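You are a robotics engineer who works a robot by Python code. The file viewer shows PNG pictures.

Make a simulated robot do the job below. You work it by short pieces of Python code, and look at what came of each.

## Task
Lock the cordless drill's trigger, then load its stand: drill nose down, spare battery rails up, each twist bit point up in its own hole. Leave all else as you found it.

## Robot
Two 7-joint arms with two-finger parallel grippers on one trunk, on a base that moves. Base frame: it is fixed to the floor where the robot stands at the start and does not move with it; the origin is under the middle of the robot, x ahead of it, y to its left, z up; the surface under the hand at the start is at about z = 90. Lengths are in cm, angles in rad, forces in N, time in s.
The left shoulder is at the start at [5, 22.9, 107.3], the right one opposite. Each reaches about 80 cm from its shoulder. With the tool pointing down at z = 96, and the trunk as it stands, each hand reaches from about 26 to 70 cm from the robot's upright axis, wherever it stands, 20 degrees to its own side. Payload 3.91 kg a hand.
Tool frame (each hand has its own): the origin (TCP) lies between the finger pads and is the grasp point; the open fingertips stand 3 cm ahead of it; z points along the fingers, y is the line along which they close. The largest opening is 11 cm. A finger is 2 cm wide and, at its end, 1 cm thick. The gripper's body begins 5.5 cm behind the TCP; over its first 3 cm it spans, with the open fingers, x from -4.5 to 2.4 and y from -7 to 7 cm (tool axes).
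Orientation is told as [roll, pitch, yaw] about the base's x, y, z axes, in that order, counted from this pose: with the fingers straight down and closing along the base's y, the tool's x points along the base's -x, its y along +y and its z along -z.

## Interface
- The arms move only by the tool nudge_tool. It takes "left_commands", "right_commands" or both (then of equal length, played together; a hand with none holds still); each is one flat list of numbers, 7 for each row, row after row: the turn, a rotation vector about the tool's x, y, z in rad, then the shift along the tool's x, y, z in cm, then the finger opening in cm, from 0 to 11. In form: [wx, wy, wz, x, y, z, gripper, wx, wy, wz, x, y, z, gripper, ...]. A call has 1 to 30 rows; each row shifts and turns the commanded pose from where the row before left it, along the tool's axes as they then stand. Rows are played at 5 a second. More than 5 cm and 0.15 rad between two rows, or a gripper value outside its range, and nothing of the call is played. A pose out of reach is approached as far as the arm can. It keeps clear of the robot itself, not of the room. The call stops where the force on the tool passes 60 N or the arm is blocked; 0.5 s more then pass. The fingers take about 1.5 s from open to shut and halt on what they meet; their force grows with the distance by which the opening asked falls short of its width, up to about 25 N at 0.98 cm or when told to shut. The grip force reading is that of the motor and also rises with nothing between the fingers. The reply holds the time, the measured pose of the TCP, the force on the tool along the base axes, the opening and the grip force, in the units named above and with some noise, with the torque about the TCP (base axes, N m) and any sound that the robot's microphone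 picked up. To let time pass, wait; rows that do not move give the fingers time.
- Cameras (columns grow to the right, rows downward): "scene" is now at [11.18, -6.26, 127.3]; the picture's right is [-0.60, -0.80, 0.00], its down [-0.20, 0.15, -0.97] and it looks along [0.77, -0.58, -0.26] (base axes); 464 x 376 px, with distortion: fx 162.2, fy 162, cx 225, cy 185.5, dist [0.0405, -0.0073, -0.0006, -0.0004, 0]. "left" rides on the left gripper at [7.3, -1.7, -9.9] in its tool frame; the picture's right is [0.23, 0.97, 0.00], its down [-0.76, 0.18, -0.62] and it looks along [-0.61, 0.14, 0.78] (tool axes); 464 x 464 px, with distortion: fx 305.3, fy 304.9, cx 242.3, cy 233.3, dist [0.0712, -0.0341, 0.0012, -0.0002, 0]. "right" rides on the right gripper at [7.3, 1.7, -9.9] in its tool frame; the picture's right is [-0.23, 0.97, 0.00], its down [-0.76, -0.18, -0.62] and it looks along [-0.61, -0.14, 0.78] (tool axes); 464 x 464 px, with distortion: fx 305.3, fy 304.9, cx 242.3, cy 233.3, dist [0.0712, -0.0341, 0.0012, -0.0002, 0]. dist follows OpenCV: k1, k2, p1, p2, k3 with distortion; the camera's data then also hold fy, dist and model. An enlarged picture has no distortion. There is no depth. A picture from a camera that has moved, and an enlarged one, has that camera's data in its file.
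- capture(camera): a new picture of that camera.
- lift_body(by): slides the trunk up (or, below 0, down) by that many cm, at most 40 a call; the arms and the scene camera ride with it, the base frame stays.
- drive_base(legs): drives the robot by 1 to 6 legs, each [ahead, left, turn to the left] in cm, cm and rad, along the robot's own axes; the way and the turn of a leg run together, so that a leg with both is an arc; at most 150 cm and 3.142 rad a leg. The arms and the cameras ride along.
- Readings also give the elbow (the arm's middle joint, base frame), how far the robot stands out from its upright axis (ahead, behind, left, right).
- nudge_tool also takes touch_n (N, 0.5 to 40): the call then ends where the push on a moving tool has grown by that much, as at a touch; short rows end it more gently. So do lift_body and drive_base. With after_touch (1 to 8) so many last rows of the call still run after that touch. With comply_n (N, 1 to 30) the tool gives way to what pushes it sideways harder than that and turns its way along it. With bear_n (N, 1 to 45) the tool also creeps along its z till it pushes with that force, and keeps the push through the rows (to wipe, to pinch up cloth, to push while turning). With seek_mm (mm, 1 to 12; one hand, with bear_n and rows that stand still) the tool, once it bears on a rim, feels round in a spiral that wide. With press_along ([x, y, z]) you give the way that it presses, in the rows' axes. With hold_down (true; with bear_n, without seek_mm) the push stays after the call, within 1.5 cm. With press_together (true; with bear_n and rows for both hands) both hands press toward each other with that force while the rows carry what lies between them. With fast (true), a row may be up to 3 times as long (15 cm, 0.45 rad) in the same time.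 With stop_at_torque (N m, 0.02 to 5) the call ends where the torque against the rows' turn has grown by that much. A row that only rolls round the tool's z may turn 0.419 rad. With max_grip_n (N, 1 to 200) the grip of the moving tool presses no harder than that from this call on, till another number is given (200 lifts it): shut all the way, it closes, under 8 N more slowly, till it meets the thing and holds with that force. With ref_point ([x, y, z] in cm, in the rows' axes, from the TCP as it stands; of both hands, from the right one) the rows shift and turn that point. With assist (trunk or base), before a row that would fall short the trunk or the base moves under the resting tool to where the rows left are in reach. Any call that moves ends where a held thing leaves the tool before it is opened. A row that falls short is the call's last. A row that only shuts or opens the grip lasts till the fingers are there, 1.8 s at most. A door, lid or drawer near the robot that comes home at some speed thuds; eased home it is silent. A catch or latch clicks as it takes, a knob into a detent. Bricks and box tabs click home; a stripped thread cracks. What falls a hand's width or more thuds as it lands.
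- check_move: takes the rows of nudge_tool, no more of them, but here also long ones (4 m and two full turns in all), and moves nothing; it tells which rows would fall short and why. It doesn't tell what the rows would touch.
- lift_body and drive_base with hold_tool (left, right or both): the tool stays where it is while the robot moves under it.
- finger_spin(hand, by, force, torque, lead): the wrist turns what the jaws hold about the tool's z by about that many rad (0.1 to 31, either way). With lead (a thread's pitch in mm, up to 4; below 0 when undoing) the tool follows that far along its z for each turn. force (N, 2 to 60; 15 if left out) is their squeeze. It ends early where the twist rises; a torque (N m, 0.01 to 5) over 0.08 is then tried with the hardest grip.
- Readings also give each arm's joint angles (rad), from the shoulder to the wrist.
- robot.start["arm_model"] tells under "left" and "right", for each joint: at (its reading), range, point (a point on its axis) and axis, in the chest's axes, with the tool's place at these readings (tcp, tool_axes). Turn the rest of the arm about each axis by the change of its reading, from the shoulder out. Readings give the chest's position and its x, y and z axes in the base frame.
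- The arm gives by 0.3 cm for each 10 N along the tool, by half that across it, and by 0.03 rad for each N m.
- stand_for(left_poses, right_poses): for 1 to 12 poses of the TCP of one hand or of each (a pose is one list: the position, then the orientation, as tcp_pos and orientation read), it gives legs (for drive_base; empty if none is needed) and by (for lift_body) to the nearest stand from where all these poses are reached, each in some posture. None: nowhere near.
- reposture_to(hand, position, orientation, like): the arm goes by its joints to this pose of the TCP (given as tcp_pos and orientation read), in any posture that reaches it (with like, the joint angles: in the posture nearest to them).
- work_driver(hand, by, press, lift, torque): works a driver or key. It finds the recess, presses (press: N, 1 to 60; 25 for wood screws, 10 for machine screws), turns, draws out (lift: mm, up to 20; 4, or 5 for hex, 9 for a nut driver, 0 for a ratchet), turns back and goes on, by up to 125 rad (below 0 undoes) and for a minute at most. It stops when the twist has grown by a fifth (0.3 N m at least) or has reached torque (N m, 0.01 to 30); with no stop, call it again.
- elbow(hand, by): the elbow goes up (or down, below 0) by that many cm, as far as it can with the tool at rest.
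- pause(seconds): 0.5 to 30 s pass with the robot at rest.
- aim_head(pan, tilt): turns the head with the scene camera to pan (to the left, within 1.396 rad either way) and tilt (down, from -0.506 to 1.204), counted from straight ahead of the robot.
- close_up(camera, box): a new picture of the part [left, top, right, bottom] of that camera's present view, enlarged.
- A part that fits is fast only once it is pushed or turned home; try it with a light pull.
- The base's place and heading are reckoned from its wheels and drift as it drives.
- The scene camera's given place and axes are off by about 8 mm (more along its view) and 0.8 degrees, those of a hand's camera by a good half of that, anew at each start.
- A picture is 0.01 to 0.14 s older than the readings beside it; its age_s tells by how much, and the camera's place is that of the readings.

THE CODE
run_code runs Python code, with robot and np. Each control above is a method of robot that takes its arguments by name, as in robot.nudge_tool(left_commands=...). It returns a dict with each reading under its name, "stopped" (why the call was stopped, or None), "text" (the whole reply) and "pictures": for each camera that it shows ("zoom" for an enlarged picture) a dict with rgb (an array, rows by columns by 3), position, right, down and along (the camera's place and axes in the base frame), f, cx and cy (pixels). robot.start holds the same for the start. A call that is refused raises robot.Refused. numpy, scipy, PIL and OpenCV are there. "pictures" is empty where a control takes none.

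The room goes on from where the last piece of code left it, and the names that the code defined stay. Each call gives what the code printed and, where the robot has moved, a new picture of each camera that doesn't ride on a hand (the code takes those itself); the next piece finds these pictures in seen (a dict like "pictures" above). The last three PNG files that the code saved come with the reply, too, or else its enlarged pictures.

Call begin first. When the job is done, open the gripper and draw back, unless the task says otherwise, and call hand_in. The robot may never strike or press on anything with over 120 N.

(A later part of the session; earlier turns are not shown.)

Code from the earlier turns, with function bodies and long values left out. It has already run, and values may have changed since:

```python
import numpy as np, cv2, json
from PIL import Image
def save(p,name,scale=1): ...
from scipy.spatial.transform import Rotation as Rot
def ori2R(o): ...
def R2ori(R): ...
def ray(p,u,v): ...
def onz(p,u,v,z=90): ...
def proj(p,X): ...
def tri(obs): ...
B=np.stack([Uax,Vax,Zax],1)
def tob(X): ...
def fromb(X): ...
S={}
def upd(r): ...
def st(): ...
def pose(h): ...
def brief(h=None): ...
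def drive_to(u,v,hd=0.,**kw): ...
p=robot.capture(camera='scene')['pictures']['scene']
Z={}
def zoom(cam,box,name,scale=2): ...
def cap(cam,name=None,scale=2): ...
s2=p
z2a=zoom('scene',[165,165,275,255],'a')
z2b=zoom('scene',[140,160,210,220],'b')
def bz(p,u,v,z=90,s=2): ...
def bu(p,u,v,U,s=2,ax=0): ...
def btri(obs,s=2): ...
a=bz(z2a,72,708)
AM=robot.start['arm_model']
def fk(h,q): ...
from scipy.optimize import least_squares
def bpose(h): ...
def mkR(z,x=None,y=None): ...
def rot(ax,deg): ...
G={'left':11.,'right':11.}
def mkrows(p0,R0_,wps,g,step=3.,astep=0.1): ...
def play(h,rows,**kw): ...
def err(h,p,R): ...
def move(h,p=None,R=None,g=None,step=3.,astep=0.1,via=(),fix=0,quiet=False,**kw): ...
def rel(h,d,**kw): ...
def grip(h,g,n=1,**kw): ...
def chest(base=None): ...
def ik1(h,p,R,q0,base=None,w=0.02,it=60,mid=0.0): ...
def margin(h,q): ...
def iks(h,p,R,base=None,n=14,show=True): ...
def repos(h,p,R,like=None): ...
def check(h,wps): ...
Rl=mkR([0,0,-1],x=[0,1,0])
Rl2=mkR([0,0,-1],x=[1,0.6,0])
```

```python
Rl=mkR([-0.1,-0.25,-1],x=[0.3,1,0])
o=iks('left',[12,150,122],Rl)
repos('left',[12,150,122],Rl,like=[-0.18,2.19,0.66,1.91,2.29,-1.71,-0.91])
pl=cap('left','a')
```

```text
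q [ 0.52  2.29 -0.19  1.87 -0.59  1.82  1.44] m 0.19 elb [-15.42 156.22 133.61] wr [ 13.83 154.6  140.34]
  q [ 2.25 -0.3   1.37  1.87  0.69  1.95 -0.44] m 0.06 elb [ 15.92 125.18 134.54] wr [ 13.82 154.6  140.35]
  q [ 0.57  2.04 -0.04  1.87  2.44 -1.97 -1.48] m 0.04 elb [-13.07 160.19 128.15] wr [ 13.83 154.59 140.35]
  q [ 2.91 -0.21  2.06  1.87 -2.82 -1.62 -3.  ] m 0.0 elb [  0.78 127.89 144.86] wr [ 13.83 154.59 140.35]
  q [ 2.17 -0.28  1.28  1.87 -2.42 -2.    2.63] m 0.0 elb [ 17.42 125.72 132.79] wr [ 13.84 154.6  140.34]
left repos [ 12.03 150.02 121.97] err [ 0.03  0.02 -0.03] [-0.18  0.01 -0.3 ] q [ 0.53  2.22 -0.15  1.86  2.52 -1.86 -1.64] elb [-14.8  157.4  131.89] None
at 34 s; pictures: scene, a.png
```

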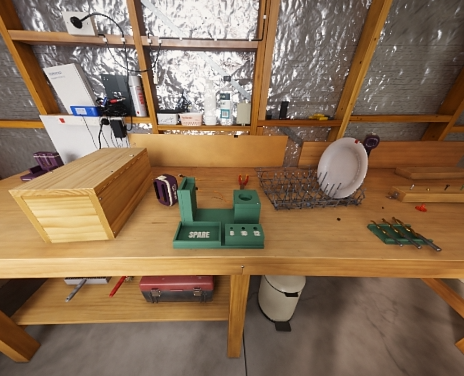

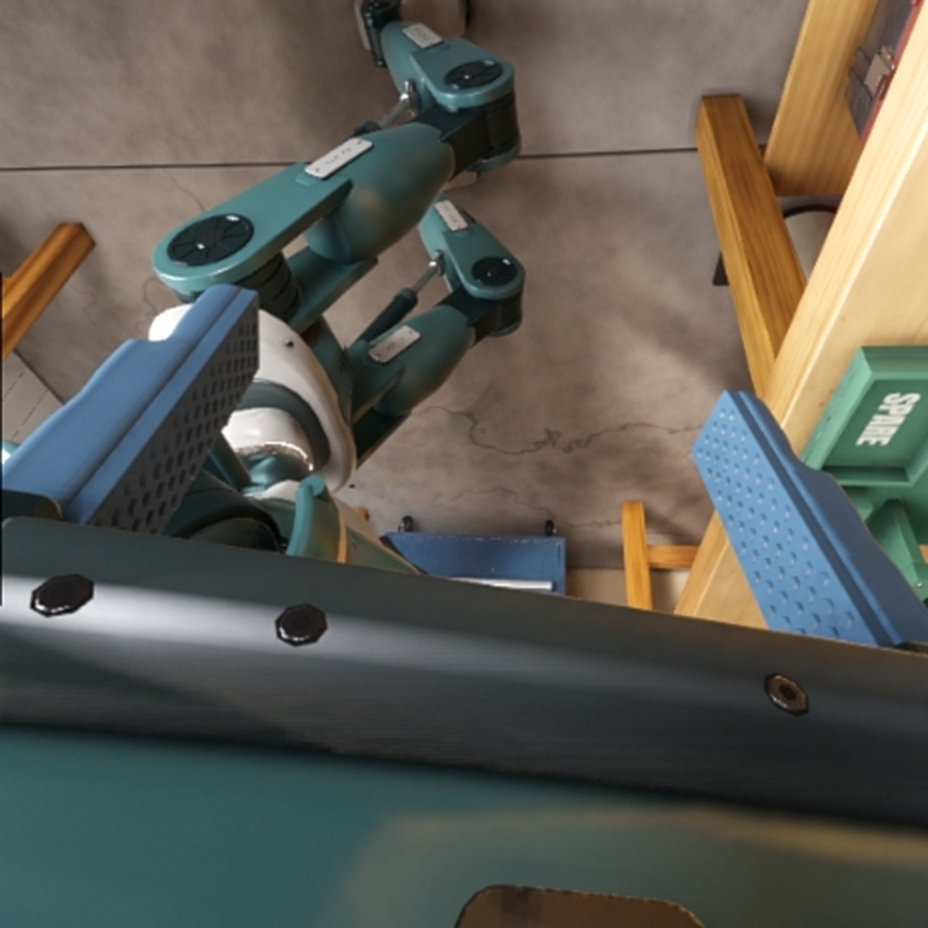

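```python
print('knee L',bu(pl,520,110,124,ax=1),'knee R',bu(pl,524,300,98,ax=1),'pelvis',bu(pl,355,440,110,ax=1),'chest',bu(pl,420,570,110,ax=1),'hip',bu(pl,200,245,128,ax=1))
print('cab',bz(pl,550,520,0),bz(pl,405,518,0),'leg',bz(pl,632,502,0),'other',bz(pl,75,225,0))
CAM={'left':(np.array([7.3,-1.7,-9.9]),np.array([[.23,.97,0],[-.76,.18,-.62],[-.61,.14,.78]]).T),'right':(np.array([7.3,1.7,-9.9]),np.array([[-.23,.97,0],[-.76,-.18,-.62],[-.61,-.14,.78]]).T)}
p_,R_=pose('left'); print(R_.T@(pl['position']-p_), R_.T@np.stack([pl['right'],pl['down'],pl['along']],1))
np.set_printoptions(precision=4); print(R_.T@(pl['position']-p_), R_.T@np.stack([pl['right'],pl['down'],pl['along']],1)); np.set_printoptions(precision=2)
Rl=mkR([0.3,0,-1],x=[-1,0,0])
o=iks('left',[33,116,118],Rl)
```

```text
knee L [  8.19 124.    44.88] knee R [ 8.38 98.   49.28] pelvis [ -7.85 110.    88.72] chest [  1.61 110.   104.02] hip [-20.05 128.    80.15]
cab [ 13.17 -44.78   0.  ] [-45.23 -46.69   0.  ] leg [ 42.94 -30.58   0.  ] other [-102.93   82.17    0.  ]
[ 7.33 -1.7  -9.99] [[ 0.23 -0.76 -0.61]
 [ 0.97  0.18  0.14]
 [ 0.   -0.62  0.78]]
[ 7.3273 -1.7023 -9.9912] [[ 0.2291 -0.7625 -0.6051]
 [ 0.9734  0.18    0.1418]
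 [ 0.0008 -0.6215  0.7835]]
  q [ 2.13  0.44 -1.59  1.68 -1.32  1.64 -1.9 ] m 0.37 elb [ 17.37 143.72 130.57] wr [ 27.54 115.99 136.2 ]
  q [ 2.05  0.44 -1.49  1.68  1.76 -1.71  1.26] m 0.3 elb [ 18.39 143.66 128.82] wr [ 27.53 115.99 136.2 ]
at 34 s; pictures: none, as the robot has not moved
```

```python
Rl=mkR([0.0,0,-1],x=[-1,0,0])
repos('left',[33,116,120],mkR([0.15,0,-1],x=[-1,0,0]),like=[2.05,0.44,-1.49,1.68,1.76,-1.71,1.26])
grip('left',11)
V={}
def snap(h,key,name=None):
    p=cap(h,name); p['tool']=pose(h); p['S']=dict(S); V[key]=p; return p
snap('left','st1','a')
move('left',[45,118,120],mkR([0.0,0,-1],x=[-1,0,0]))
snap('left','st2','b'); brief('left')
```

```text
left repos [ 33.   116.   120.05] err [0.   0.   0.05] [0.28 0.17 0.32] q [ 2.02  0.37 -1.42  1.51  1.84 -1.85  1.2 ] elb [ 19.11 141.96 128.47] None
left w 11.0 gf 0.0 F [-0.02 -0.72 -0.4 ]
left at [ 45.   117.96 120.06] err [ 0.   -0.04  0.06] [-0.57  0.   -0.36] F [-0.48  0.71 -0.4 ] w 11.0
left p [ 45.   117.96 120.06] z [-0.   -0.01 -1.  ] y [ 0.01  1.   -0.01] F [-0.48  0.71 -0.4 ] T [ 0.01 -0.01 -0.02] w 11.0 gf 0.0 q [ 1.99  0.07 -1.54  0.62  1.79 -1.94  0.6 ] elb [ 21.01 132.35 127.79]
t 40.3 base [-12.16 109.79] hd -0.006 chest z 115.11 stopped None
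at 40 s; pictures: scene, a.png, b.png
```

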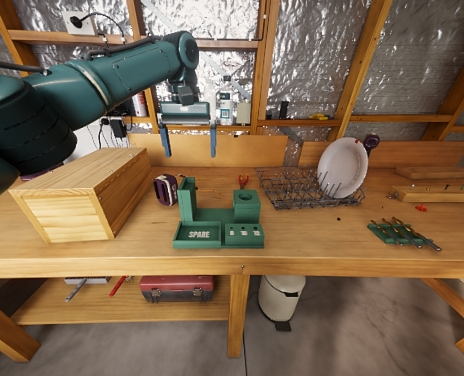

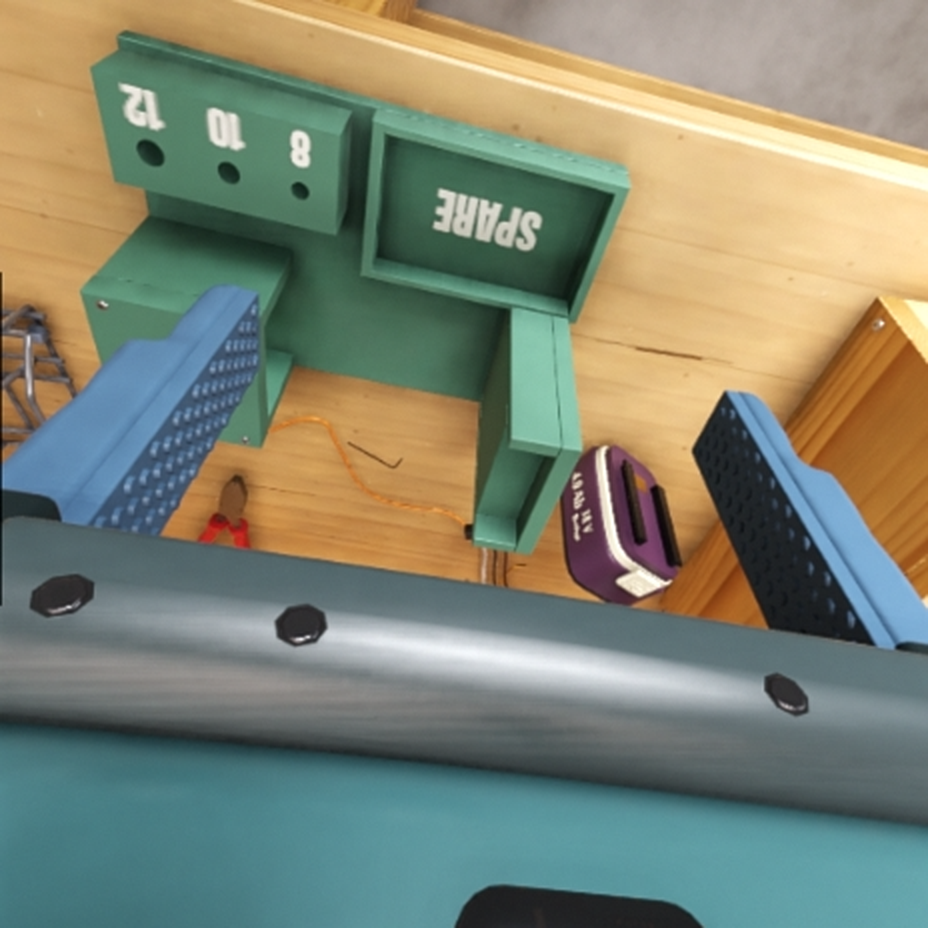

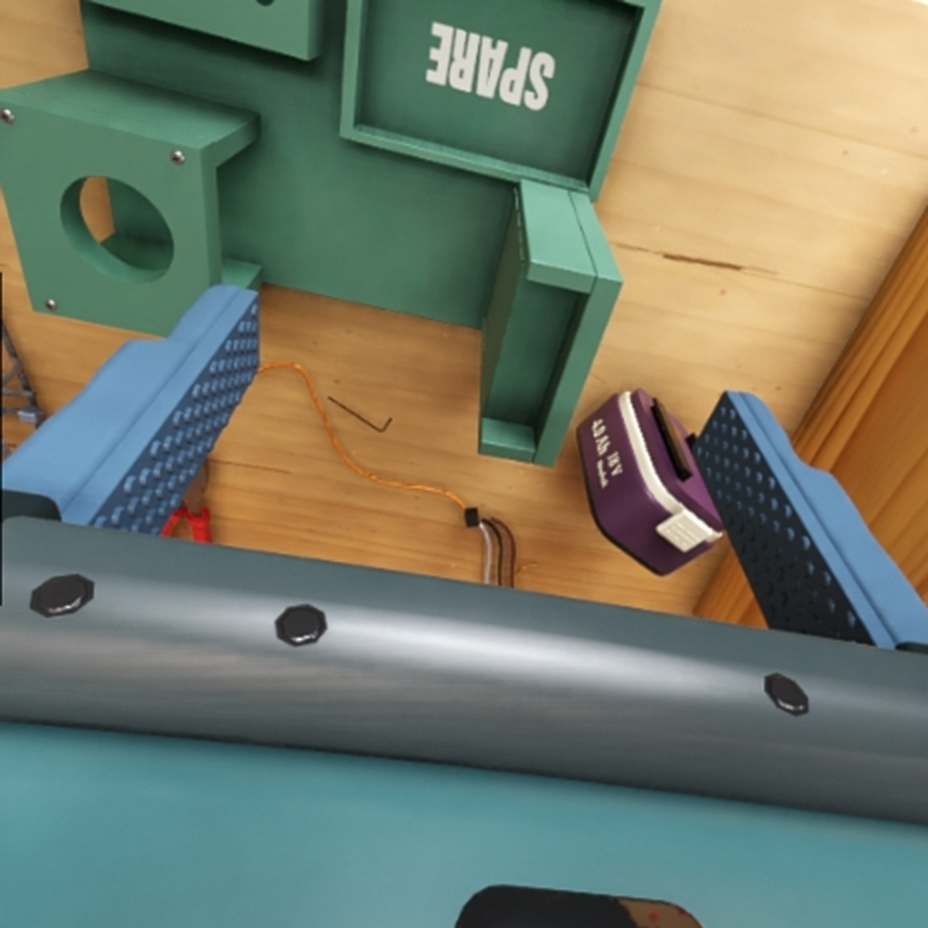

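```python
def camtool(h):
    p=V['st1'] if h=='left' else V['r1']
    pt,R=p['tool']; return R.T@(p['position']-pt), R.T@np.stack([p['right'],p['down'],p['along']],1)
def viewpose(target,dist,yaw,tilt,roll=0,off=20):
    # tool z down, x = -U, then tilt about y (+ = points forward), yaw about Z; target lies 'off' deg from tool z as seen by the camera
    R=rot([0,0,1],yaw)@rot([0,1,0],-tilt)@rot([1,0,0],roll)@mkR([0,0,-1],x=[-1,0,0])
    d=np.array([-np.sin(np.radians(off)),0.06,np.cos(np.radians(off))])
    p=np.array(target,float)-R@(np.array([7.3,-1.7,-9.9])+d*dist)
    return p,R
tg=[44,111,94]
q=np.array(S['left_joint angles'])
plan=[]
for yaw,tilt,roll,dist in [(0,0,0,36),(-30,10,0,36),(-60,-5,0,33),(-90,0,0,36),(-120,-10,0,34),(-150,-25,0,36),(-180,-35,0,36),(-180,-10,0,33),(-60,20,15,40),(0,20,0,42),(30,0,0,34),(50,-15,0,34)]:
    p,R=viewpose(tg,dist,yaw,tilt,roll)
    q,e,pts=ik1('left',p,R,q,mid=0.1)
    print(yaw,tilt,p,R[:,2],q,round(e,2)); plan.append((p,R))
```

```text
0 0 [ 38.99 110.54 117.93] [ 0.  0. -1.] [ 1.94  0.08 -1.43  0.98  1.8  -1.91  0.98] 0.0
-30 10 [ 35.9  115.15 116.69] [ 0.15 -0.09 -0.98] [ 1.94  0.39 -1.43  1.48  1.79 -1.73  0.62] 0.0
-60 -5 [ 42.69 112.71 115.38] [-0.04  0.08 -1.  ] [ 1.88 -0.01 -1.43  0.74  1.66 -1.97 -0.26] 0.0
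-90 0 [ 43.54 116.01 117.93] [ 0.  0. -1.] [ 1.91  0.1  -1.4   0.8   1.68 -1.95 -0.82] 0.0
-120 -10 [ 43.92 111.55 116.47] [ 0.09  0.15 -0.98] [ 1.91 -0.07 -1.44  0.72  1.54 -1.94 -1.32] 0.0
-150 -25 [ 38.95 108.61 117.81] [ 0.37  0.21 -0.91] [ 2.04  0.04 -1.57  1.23  1.57 -1.8  -1.48] 0.0
-180 -35 [ 34.38 111.46 116.48] [ 0.57  0.   -0.82] [ 2.04  0.35 -1.54  1.81  1.44 -1.59 -1.68] 0.0
-180 -10 [ 44.26 111.28 115.48] [ 0.17  0.   -0.98] [ 1.87  0.08 -1.42  0.95  1.58 -1.78 -2.25] 0.0
-60 20 [ 29.67 120.14 116.78] [ 0.39 -0.16 -0.91] [ 1.96  0.7  -1.36  2.    1.68 -1.61  0.34] 0.0
0 20 [ 27.25 110.18 119.37] [ 0.34  0.   -0.94] [ 2.14  0.3  -1.47  1.75  1.82 -1.7   1.49] 0.0
30 0 [ 40.42 108.54 116.05] [ 0.  0. -1.] [ 1.9  -0.01 -1.42  0.87  1.74 -1.89  1.46] 0.0
50 -15 [ 45.24 111.95 116.42] [-0.17 -0.2  -0.97] [ 1.9  -0.26 -1.09  0.04  1.46 -1.99  1.28] 0.4
at 40 s; pictures: none, as the robot has not moved
```

```python
ims=[]
order=[0,10,9,1,8,2,3,4,5,6,7]
for i in order:
    p,R=plan[i]
    r=move('left',p,R,astep=0.13)
    if r['stopped']: break
    st()
    pp=snap('left','cal%d'%i); ims.append(pp['rgb'])
def mosaic(ims,name,cols=3,sc=1):
    ims=[np.asarray(i).astype(np.uint8) for i in ims]
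    H=max(i.shape[0] for i in ims);W=max(i.shape[1] for i in ims)
    ims=[np.pad(i,((0,H-i.shape[0]),(0,W-i.shape[1]),(0,0))) for i in ims]
    while len(ims)%cols: ims.append(np.zeros_like(ims[0]))
    im=np.vstack([np.hstack(ims[i:i+cols]) for i in range(0,len(ims),cols)])
    im=Image.fromarray(im)
    if sc!=1: im=im.resize((int(im.width*sc),int(im.height*sc)),Image.LANCZOS)
    im.save(name+'.png')
mosaic([i[:330] for i in ims],'a',3); brief('left')
```

```text
left at [ 39.   110.48 117.93] err [ 0.01 -0.06  0.  ] [ 0.17 -0.11  0.1 ] F [0.03 0.22 0.  ] w 11.0
left at [ 40.47 108.59 116.08] err [0.05 0.04 0.03] [0.32 0.25 0.18] F [-0.23 -0.33  0.1 ] w 11.0
left at [ 27.23 110.33 119.21] err [-0.02  0.15 -0.16] [-0.48 -0.28 -0.07] F [ 0.21  0.47 -0.1 ] w 11.0
left at [ 35.98 115.33 116.59] err [ 0.08  0.18 -0.1 ] [-0.01  0.44 -0.25] F [-0.5  -0.01 -0.2 ] w 11.0
left at [ 29.69 119.82 116.89] err [ 0.02 -0.32  0.11] [-0.03 -0.28  0.31] F [ 0.38 -1.37  0.5 ] w 11.0
left at [ 42.3  112.63 115.2 ] err [-0.39 -0.07 -0.18] [ 0.    0.2  -0.62] F [ 0.18 -0.62  0.3 ] w 11.0
left at [ 43.54 116.32 118.08] err [-0.    0.31  0.15] [-0.17  0.29  0.03] F [ 0.    1.22 -0.6 ] w 11.0
left at [ 43.95 111.4  116.34] err [ 0.03 -0.14 -0.13] [ 0.25 -0.08  0.25] F [-0.08  0.06  0.6 ] w 11.0
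left at [ 38.88 108.86 117.97] err [-0.06  0.25  0.16] [ 0.06 -0.21 -0.33] F [ 0.31  1.13 -0.5 ] w 11.0
left at [ 34.4  111.14 116.48] err [ 0.02 -0.32  0.  ] [-0.14  0.11  0.09] F [-0.93  0.41 -0.4 ] w 11.0
left at [ 44.32 111.3  115.41] err [ 0.06  0.02 -0.07] [ 0.11  0.37 -0.14] F [ 0.29 -0.45 -1.2 ] w 11.0
left p [ 44.39 111.42 115.44] z [ 0.17  0.   -0.99] y [ 0. -1. -0.] F [ 0.49 -0.35  0.8 ] T [ 0.   -0.01 -0.01] w 11.0 gf 0.1 q [ 1.91  0.08 -1.49  0.95  1.65 -1.74 -2.25] elb [ 22.21 133.03 125.61]
t 62.4 base [-12.16 109.79] hd -0.006 chest z 115.15 stopped None
at 62 s; pictures: scene, a.png
```

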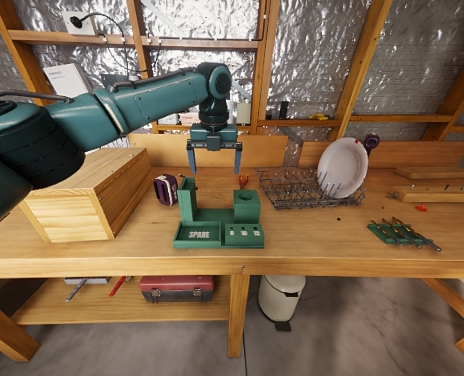

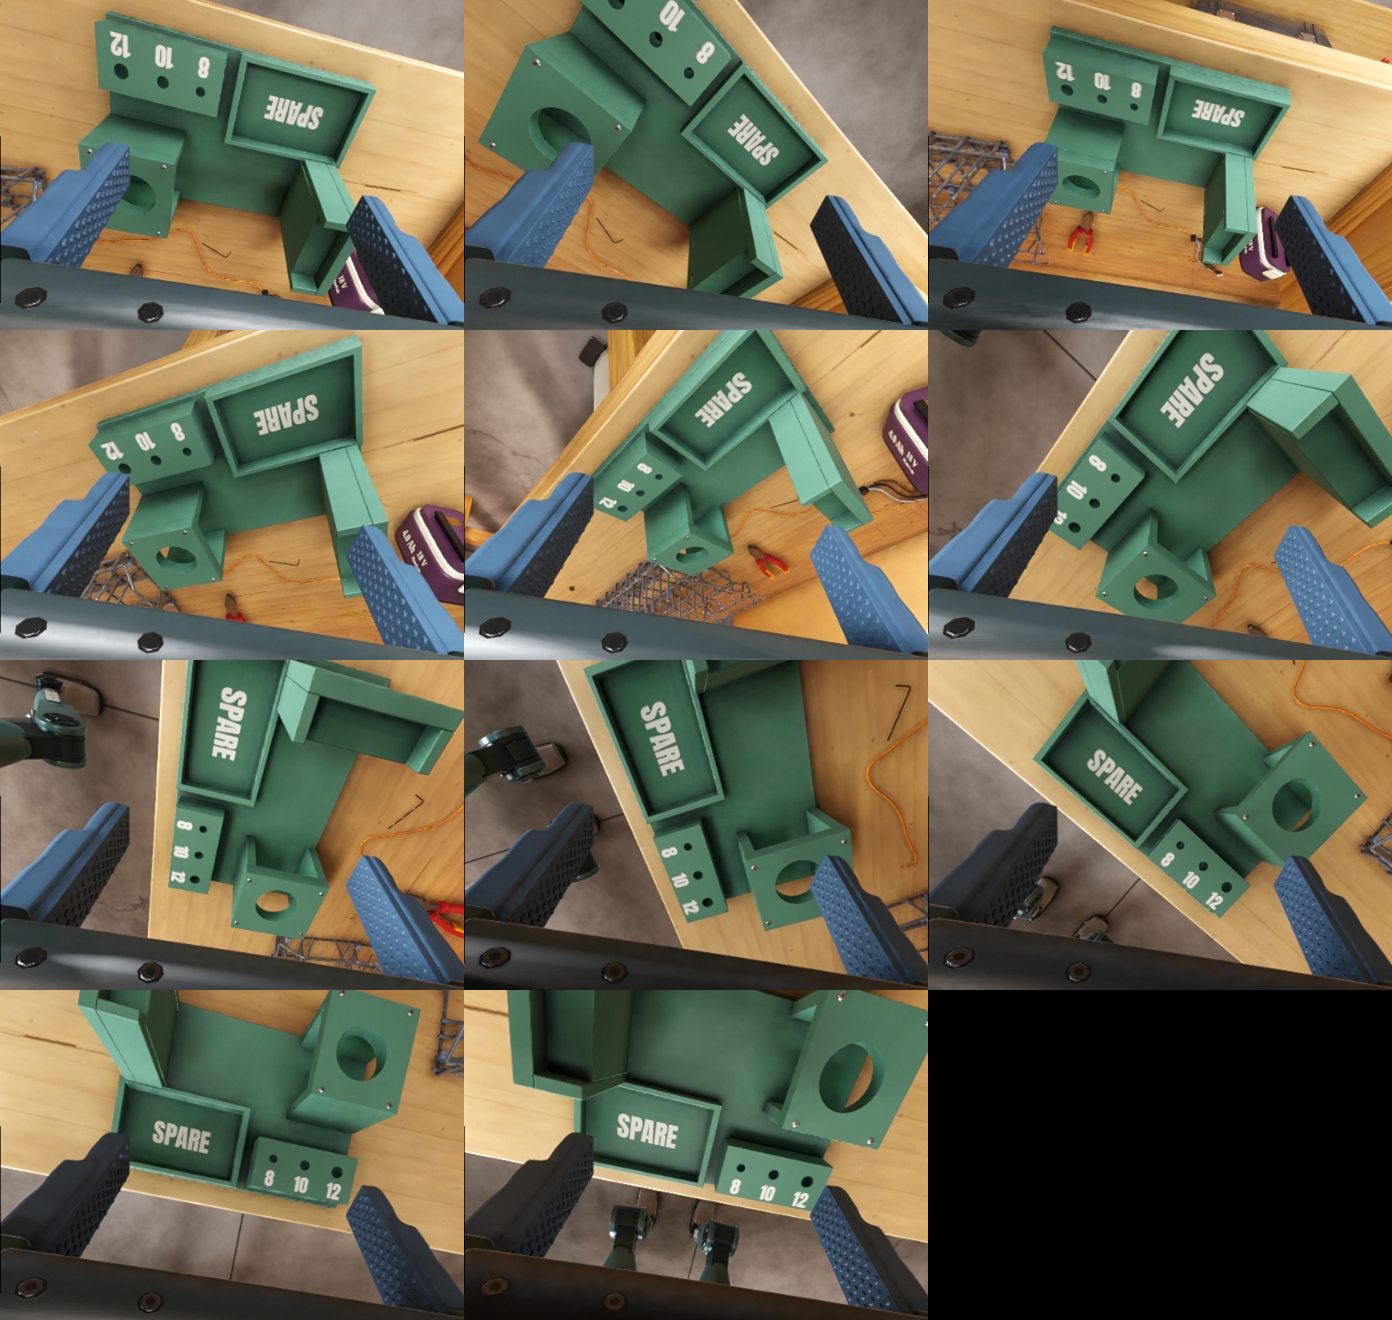

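```python
CAL={'left':np.zeros(6),'right':np.zeros(6)}
def cc(p,h=None,c=None):
    h=h or p.get('hand','left'); c=CAL[h] if c is None else c
    if h=='scene': return p
    Rc=np.stack([p['right'],p['down'],p['along']],1).astype(float)
    U_,_,Vt=np.linalg.svd(Rc);Rc=U_@Vt
    q=dict(p); q['position']=np.array(p['position'])+Rc@c[:3]; Rn=Rc@Rot.from_rotvec(c[3:]).as_matrix()
    q['right'],q['down'],q['along']=Rn.T; return q
def bproj(p,X): return proj(p,np.atleast_2d(np.array(X,float))@B.T)
def rect(p,o,e1,e2,w,h,res=0.04):
    a,b=np.meshgrid(np.arange(-w/2,w/2+1e-6,res),np.arange(-h/2,h/2+1e-6,res))
    X=np.array(o,float)+a[...,None]*np.array(e1)+b[...,None]*np.array(e2)
    uv=bproj(p,X.reshape(-1,3)).reshape(a.shape+(2,)).astype(np.float32)
    im=cv2.remap(np.asarray(p['rgb']).astype(np.uint8),uv[...,0],uv[...,1],cv2.INTER_CUBIC)
    return im,X,uv
H0={}
for k,a,b,c in [('h12',(150,153),(121,71),(343,192)),('h10',(228,173),(163,82),(309,185)),('h8',(300,190),(200,92),(276,178))]:
    X,e=tri([(V['st1'],a[0]/2,a[1]/2),(V['cal0'],*b),(V['cal7'],*c)]); H0[k]=tob(X); print(k,H0[k],e)
X,e=tri([(V['st1'],488/2,220/2),(V['cal0'],294,112),(V['cal7'],647-464,1131-990)]); H0['sp']=tob(X); print(H0['sp'],e)
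keys=['st1','st2']+['cal%d'%i for i in order]
ims=[rect(V[k],[41,103,H0['h10'][2]],[0,-1,0],[-1,0,0],14,8,0.05)[0] for k in keys]
mosaic(ims,'a',4)
```

```text
h12 [40.74 98.98 95.15] [0.22 0.19 0.4 ]
h10 [ 40.73 102.87  95.17] [0.19 0.2  0.38]
h8 [ 40.73 106.53  95.08] [0.23 0.13 0.36]
[ 41.45 117.08  91.31] [0.26 0.21 0.46]
at 62 s; pictures: a.png
```

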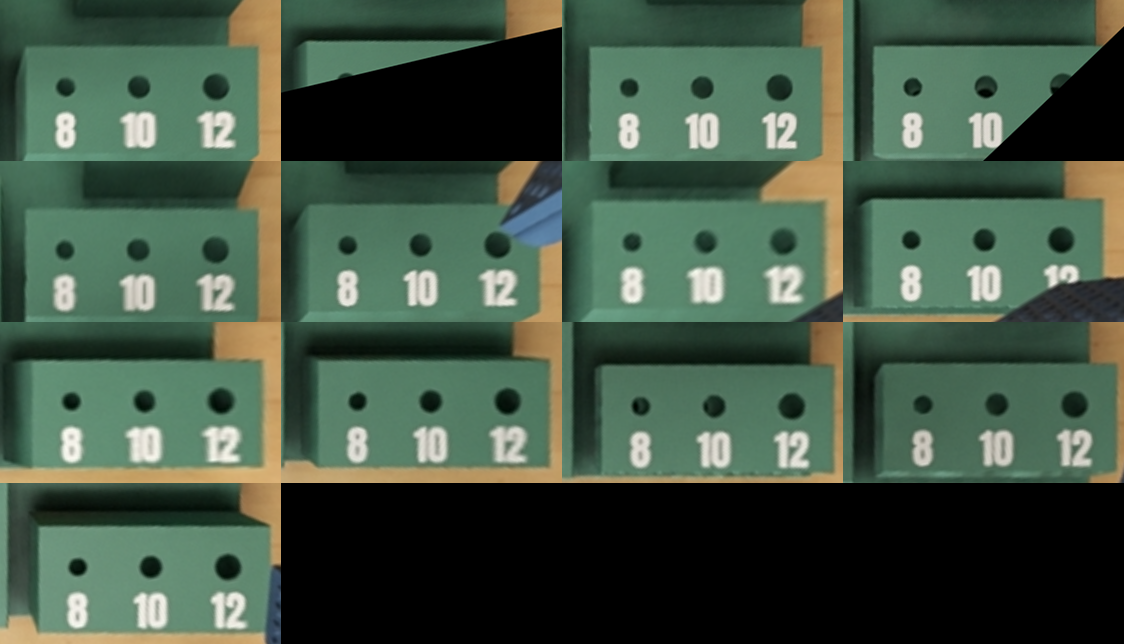

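```python
def gray(im): return cv2.cvtColor(im,cv2.COLOR_RGB2GRAY).astype(np.float32)
def match(pref,p,X,half=0.9,search=0.9,res=0.03,e1=(0,-1,0),e2=(-1,0,0)):
    t,_,uvt=rect(pref,X,e1,e2,2*half,2*half,res)
    im,XX,uv=rect(p,X,e1,e2,2*(half+search),2*(half+search),res)
    m=cv2.matchTemplate(gray(im),gray(t),cv2.TM_CCOEFF_NORMED)
    _,sc,_,(x,y)=cv2.minMaxLoc(m)
    if x in(0,m.shape[1]-1) or y in(0,m.shape[0]-1): return None,0
    dx=(m[y,x-1]-m[y,x+1])/(2*(m[y,x-1]-2*m[y,x]+m[y,x+1]));dy=(m[y-1,x]-m[y+1,x])/(2*(m[y-1,x]-2*m[y,x]+m[y+1,x]))
    a=(x+dx)*res-search;b=(y+dy)*res-search
    Y=np.array(X)+a*np.array(e1)+b*np.array(e2)
    u=bproj(p,Y)
    if not(5<u[0]<p['rgb'].shape[1]-5 and 5<u[1]<p['rgb'].shape[0]-5): return None,0
    return u,sc
scr=[]
for a,b in [((8,116),(537-464,63)),((178,157),(619-464,128)),((51,304),(493-464,145))]:
    X,e=tri([(V['st2'],a[0]/2,a[1]/2),(V['cal10'],*b)]);print(tob(X),e);scr.append(tob(X))
feats={}
for k in('h8','h10','h12'):
    feats[k]=(H0[k].copy(),0.9,'cal0'); feats['l'+k]=(H0[k]+[-2.2,0,0],1.1,'cal0')
feats['spL']=(H0['sp']+[0,1.7,0],1.5,'cal0');feats['spR']=(H0['sp']+[0,-1.7,0],1.5,'cal0')
for i,s in enumerate(scr): feats['s%d'%i]=(s,0.45,'st2')
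feats['s3']=(scr[1]+scr[2]-scr[0],0.45,'cal2')
def collect(keys,feats,h,thr=0.85,search=0.9):
    obs=[]
    for f,(X,half,ref) in feats.items():
        for k in keys:
            u,sc=match(cc(V[ref]),cc(V[k]),X,half,search)
            if u is not None and sc>(thr if half>0.5 else 0.7): obs.append((f,k,u))
    return obs
def solve(obs,feats,h,sig_p=0.04,sig_r=0.002):
    fs=[f for f in feats if sum(o[0]==f for o in obs)>=3]; obs=[o for o in obs if o[0] in fs]; ks=sorted({o[1] for o in obs})
    def res(x):
        r=[];Xs=x[6:6+3*len(fs)].reshape(-1,3);D=x[6+3*len(fs):].reshape(-1,6)
        for j,k in enumerate(ks):
            oo=[o for o in obs if o[1]==k]
            uv=bproj(cc(V[k],h,x[:6]+D[j]),Xs[[fs.index(o[0]) for o in oo]]).reshape(-1,2)
            r.append(((uv-np.array([o[2] for o in oo]))/0.3).ravel())
        return np.r_[np.concatenate(r),x[:3]/0.5,x[3:6]/0.01,(D/np.array([sig_p]*3+[sig_r]*3)).ravel()]
    x0=np.r_[CAL[h],np.concatenate([feats[f][0] for f in fs]),np.zeros(6*len(ks))]
    s=least_squares(res,x0,loss='soft_l1',f_scale=1.5,x_scale='jac',max_nfev=30)
    cov=np.linalg.inv(s.jac.T@s.jac)
    print('n',len(obs),'rms px',np.sqrt(np.mean((s.fun[:2*len(obs)]*0.3)**2)),'cal',s.x[:3],np.degrees(s.x[3:6]),'sd',np.sqrt(np.diag(cov))[:3],np.degrees(np.sqrt(np.diag(cov))[3:6]))
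    D=s.x[6+3*len(fs):].reshape(-1,6); print('pose resid',D[:,:3].std(0),np.degrees(D[:,3:].std(0)))
    return s.x[:6],{f:s.x[6+3*i:9+3*i] for i,f in enumerate(fs)}
for it in range(2):
    obs=collect(keys,feats,'left')
    CAL['left'],XF=solve(obs,feats,'left')
    for f in XF: feats[f]=(XF[f],)+feats[f][1:]
for f in XF: print(f,XF[f],sum(o[0]==f for o in obs))
ims=[rect(cc(V[k]),[41,103,XF['h10'][2]],[0,-1,0],[-1,0,0],14,8,0.05)[0] for k in keys]
mosaic(ims,'a',4)
```

```text
[47.24 97.5  99.7 ] [0.08 0.08]
[ 47.09 104.49  99.99] [0.12 0.12]
[55.92 97.53 99.75] [0.07 0.07]
n 122 rms px 0.07727556973635623 cal [-0.08  0.13 -0.58] [-0.01 -0.46  0.25] sd [0.05 0.11 0.23] [0.09 0.15 0.22]
pose resid [0.02 0.01 0.02] [0.07 0.06 0.05]
n 123 rms px 0.07822254910629439 cal [-0.08  0.13 -0.57] [ 0.   -0.45  0.23] sd [0.05 0.11 0.23] [0.09 0.15 0.22]
pose resid [0.02 0.01 0.02] [0.08 0.06 0.05]
h8 [ 40.78 106.15  95.02] 12
lh8 [ 38.55 106.16  95.06] 12
h10 [ 40.78 102.4   95.02] 12
lh10 [ 38.55 102.43  95.06] 12
h12 [40.76 98.44 95.01] 11
lh12 [38.52 98.45 95.06] 10
spL [ 41.56 118.51  91.42] 13
spR [ 41.54 115.08  91.42] 13
s1 [ 46.76 104.1  100.48] 12
s2 [ 55.44  97.14 100.47] 7
s3 [ 55.2  104.25 100.5 ] 9
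at 62 s; pictures: a.png
```

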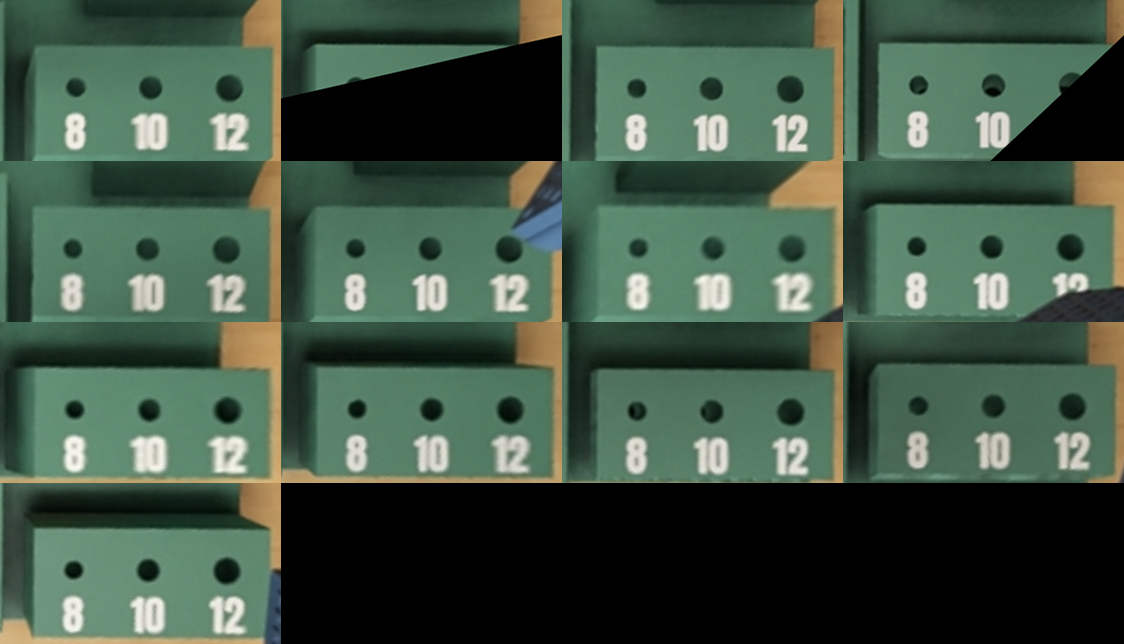

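```python
def T(*obs):
    X,e=tri([(cc(V[k]),(u+.5)/s-.5,(v+.5)/s-.5) for k,u,v,s in obs]); return tob(X),e
print('rest top front-left',T(('st1',581,452,2),('st2',621,282,2),('cal7',514-464,1084-990,1)))
print('rest top front-right',T(('st1',510,439,2),('st2',526,265,2),('cal7',578-464,1094-990,1)))
print('rest top back-left',T(('st1',531,555,2),('st2',553,467,2),('cal0',318,296,1)))
print('rest top back-right',T(('st1',474,546,2),('st2',478,455,2),('cal0',290,291,1)))
print('pocket fl',T(('st1',629,170,2),('cal0',376,86,1),('cal10',827-464,160,1)))
print('pocket fr',T(('st1',374,117,2),('cal0',242,51,1),('cal10',745-464,66,1)))
print('pocket br',T(('st1',360,273,2),('st2',340,137,2),('cal0',225,143,1)))
print('holster fl',T(('st2',199,149,2),('cal10',630-464,129,1)))
def overlay(p,segs,name,scale=2,pts=()):
    im=cv2.resize(np.asarray(p['rgb']).astype(np.uint8),None,fx=scale,fy=scale,interpolation=cv2.INTER_CUBIC)
    for poly in segs:
        poly=np.array(poly,float)
        uv=(bproj(p,poly).reshape(-1,2)+.5)*scale-.5
        cv2.polylines(im,[(uv*16).astype(np.int32)],False,(255,0,0),1,cv2.LINE_AA,4)
    for X in pts:
        u=(bproj(p,X)+.5)*scale-.5; cv2.circle(im,tuple((u*16).astype(int)),40,(255,255,0),1,cv2.LINE_AA,4)
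    if name: Image.fromarray(im).save(name+'.png')
    return im
p=cc(V['st2']);pt,Rt=p['tool']
fp=[[tob(pt+Rt@np.array([x,y,z])) for x,z in [(1,-3),(1,3),(-1,3),(-1,-3)]] for y in(5.5,-5.5)]
overlay(p,fp,'a')
ims=[rect(cc(V[k]),[51,100.7,100.3],[0,-1,0],[-1,0,0],12,12,0.03)[0] for k in ['st2','cal2','cal3','cal5','cal6','cal7']]
mosaic(ims,'b',3)
```

```text
rest top front-left (array([ 46.03, 123.6 , 105.89]), array([0.03, 0.06, 0.03]))
rest top front-right (array([ 46.26, 119.76, 105.71]), array([0.09, 0.14, 0.2 ]))
rest top back-left (array([ 57.09, 123.84, 104.87]), array([0.21, 0.23, 0.3 ]))
rest top back-right (array([ 56.47, 119.82, 105.47]), array([0.08, 0.07, 0.05]))
pocket fl (array([ 36.77, 124.5 ,  92.14]), array([0.49, 0.09, 0.46]))
pocket fr (array([ 36.68, 109.8 ,  93.41]), array([0.13, 0.21, 0.33]))
pocket br (array([ 46.15, 109.67,  92.93]), array([0.14, 0.05, 0.13]))
holster fl (array([ 46.48, 104.87, 100.19]), array([0.02, 0.02]))
at 62 s; pictures: a.png, b.png
```

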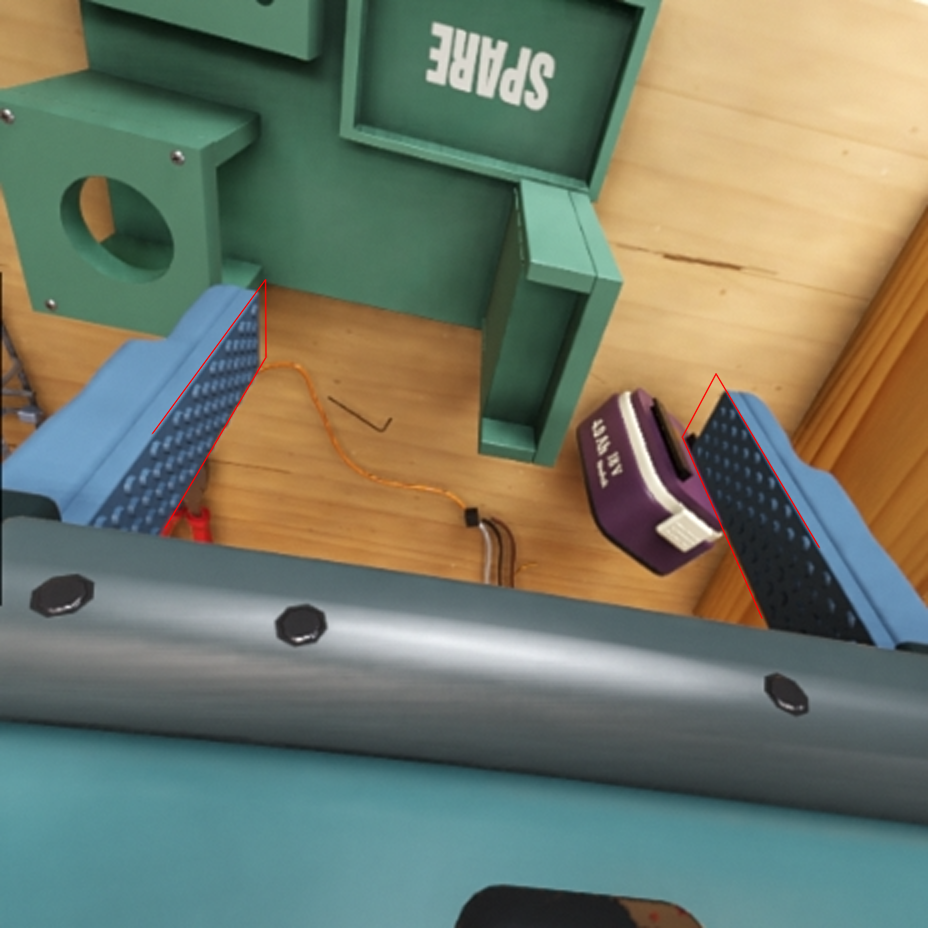

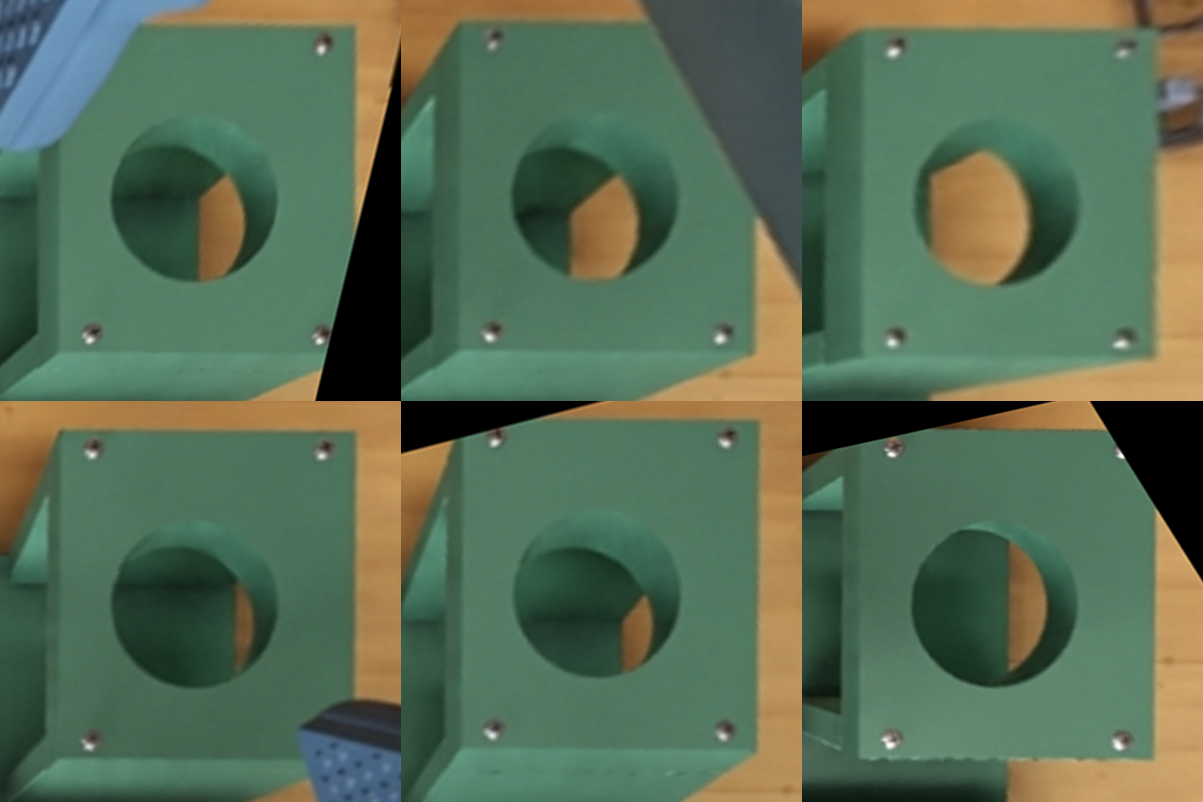

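```python
Rl=mkR([0.3,0,-1],x=[-1,0,0])
move('left',[22,128,128],mkR([0.3,0,-1],x=[0,1,0]),astep=0.13)
move('left',[22,132,128],Rl,astep=0.13)
drive_to(-5,35); drive_to(5,35)
upd(robot.aim_head(pan=0,tilt=0.45)); brief()
s3=cap('scene','a'); s3['hand']='scene'; V['s3']=s3
u=bproj(s3,[87,31,101]); z3=zoom('scene',[u[0]-40,u[1]-33,u[0]+40,u[1]+33],'b'); z3['hand']='scene'; V['z3']=z3
```

```text
left at [ 21.66 128.11 127.98] err [-0.34  0.11 -0.02] [-0.46 -0.6   0.09] F [0.62 0.18 0.  ] w 11.0
left at [ 22.23 132.05 127.99] err [ 0.23  0.05 -0.01] [ 0.17  0.54 -0.13] F [ 0.16 -0.12 -0.3 ] w 11.0
left p [ 39.06  58.23 127.89] z [ 0.28  0.01 -0.96] y [-0.01  1.    0.  ] F [-0.2   0.75  1.4 ] T [ 0.01  0.02 -0.02] w 11.0 gf 0.0 q [ 2.64  0.9  -1.77  1.88  2.16 -1.82  1.  ] elb [ 19.83  81.66 133.66]
right p [ 29.68   2.02 128.81] z [ 0.  0. -1.] y [-0.01  1.    0.  ] F [-0.69  0.24  0.2 ] T [-0.    0.01 -0.01] w 11.0 gf 0.0 q [ 0.25  2.18  0.53  1.87 -0.67  2.01 -2.53] elb [  7.29 -12.48 133.77]
t 78.2 base [ 4.85 35.51] hd 0.011 chest z 115.27 stopped None
at 78 s; pictures: scene, a.png, b.png
```

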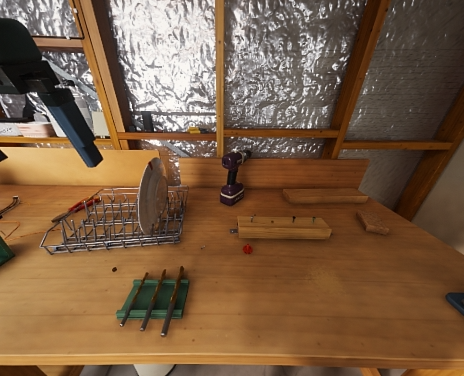

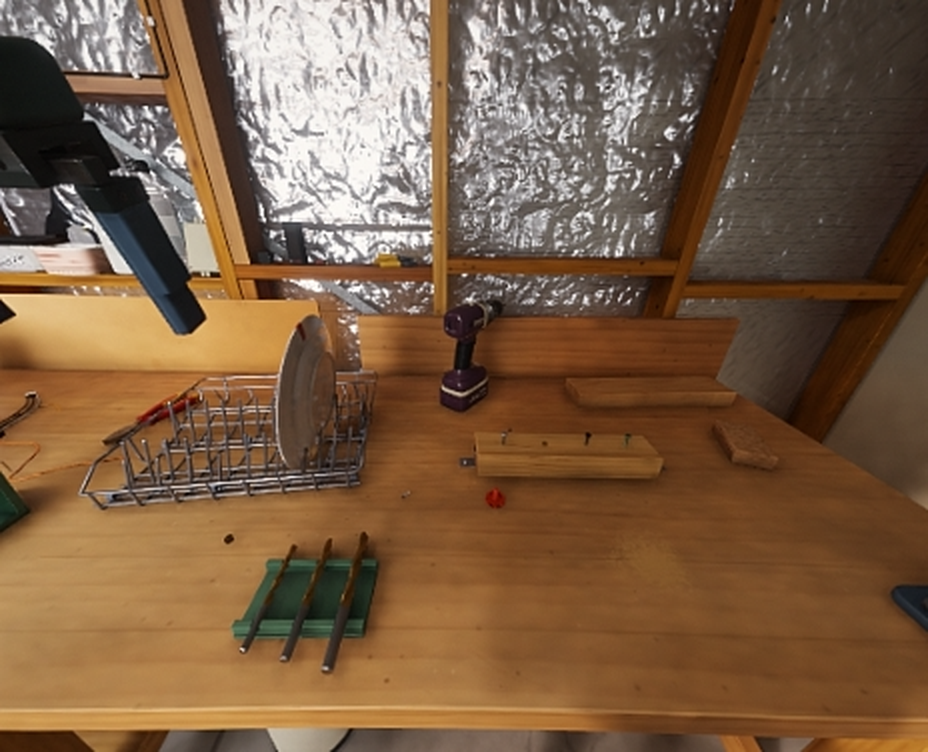

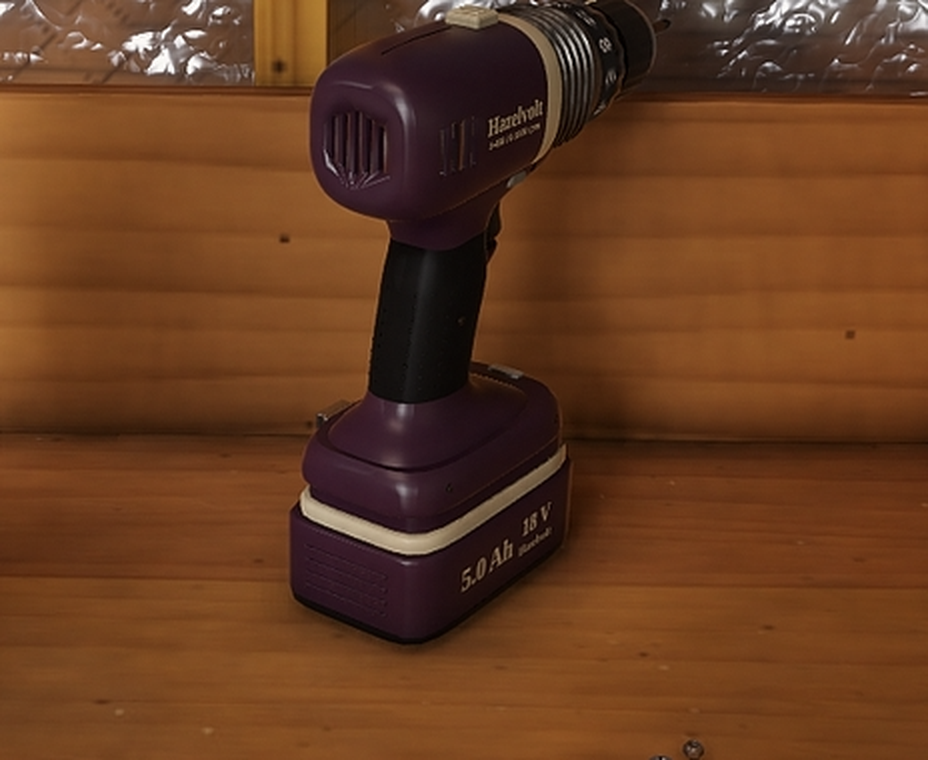

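```python
print('edge',bz(s3,30,708),bz(s3,850,716))
print('batt corners',bz(z3,295,603),bz(z3,412,647),bz(z3,566,552))
print('backboard',bz(s3,400,375),bz(s3,700,378),bu(s3,400,317,99),'shelf',bu(s3,400,272,101))
print('beam',bz(s3,478,477),bz(s3,660,478), bu(s3,478,447,62))
print('rack',bz(s3,360,486),bz(s3,103,506),bu(s3,362,462,57),bz(s3,376,372,97))
drive_to(13,22)
upd(robot.aim_head(pan=0.15,tilt=0.4)); brief()
s4=cap('scene','a'); s4['hand']='scene'; V['s4']=s4
u=bproj(s4,[87,30,103]); z4=zoom('scene',[u[0]-40,u[1]-33,u[0]+40,u[1]+33],'b'); z4['hand']='scene'; V['z4']=z4
```

```text
edge [32.92 75.74 90.  ] [32.88 -2.07 90.  ]
batt corners [87.65 38.38 90.  ] [84.2  33.34 90.  ] [92.15 26.11 90.  ]
backboard [104.55  51.2   90.  ] [103.24 -35.72  90.  ] [ 99.    49.04 109.44] shelf [101.    48.56 120.25]
beam [62.95 30.78 90.  ] [63.29 -1.98 90.  ] [62.   31.12 97.61]
rack [60.7  51.72 90.  ] [56.83 91.76 90.  ] [57.   49.43 98.68] [92.2  55.01 97.  ]
left p [ 47.17  44.53 127.92] z [ 0.28  0.01 -0.96] y [0.   1.   0.01] F [-0.4  -0.57 -0.1 ] T [0.01 0.01 0.02] w 11.0 gf 0.0 q [ 2.64  0.9  -1.77  1.88  2.16 -1.82  1.  ] elb [ 28.04  68.03 133.22]
right p [ 37.36 -11.55 128.93] z [ 0.  0. -1.] y [-0.  1.  0.] F [-0.25  0.17 -0.2 ] T [0.02 0.05 0.02] w 11.0 gf 0.1 q [ 0.25  2.18  0.53  1.87 -0.67  2.01 -2.53] elb [ 14.66 -25.8  133.54]
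t 81.7 base [12.49 22.15] hd 0.001 chest z 115.28 stopped None
at 82 s; pictures: scene, a.png, b.png
```

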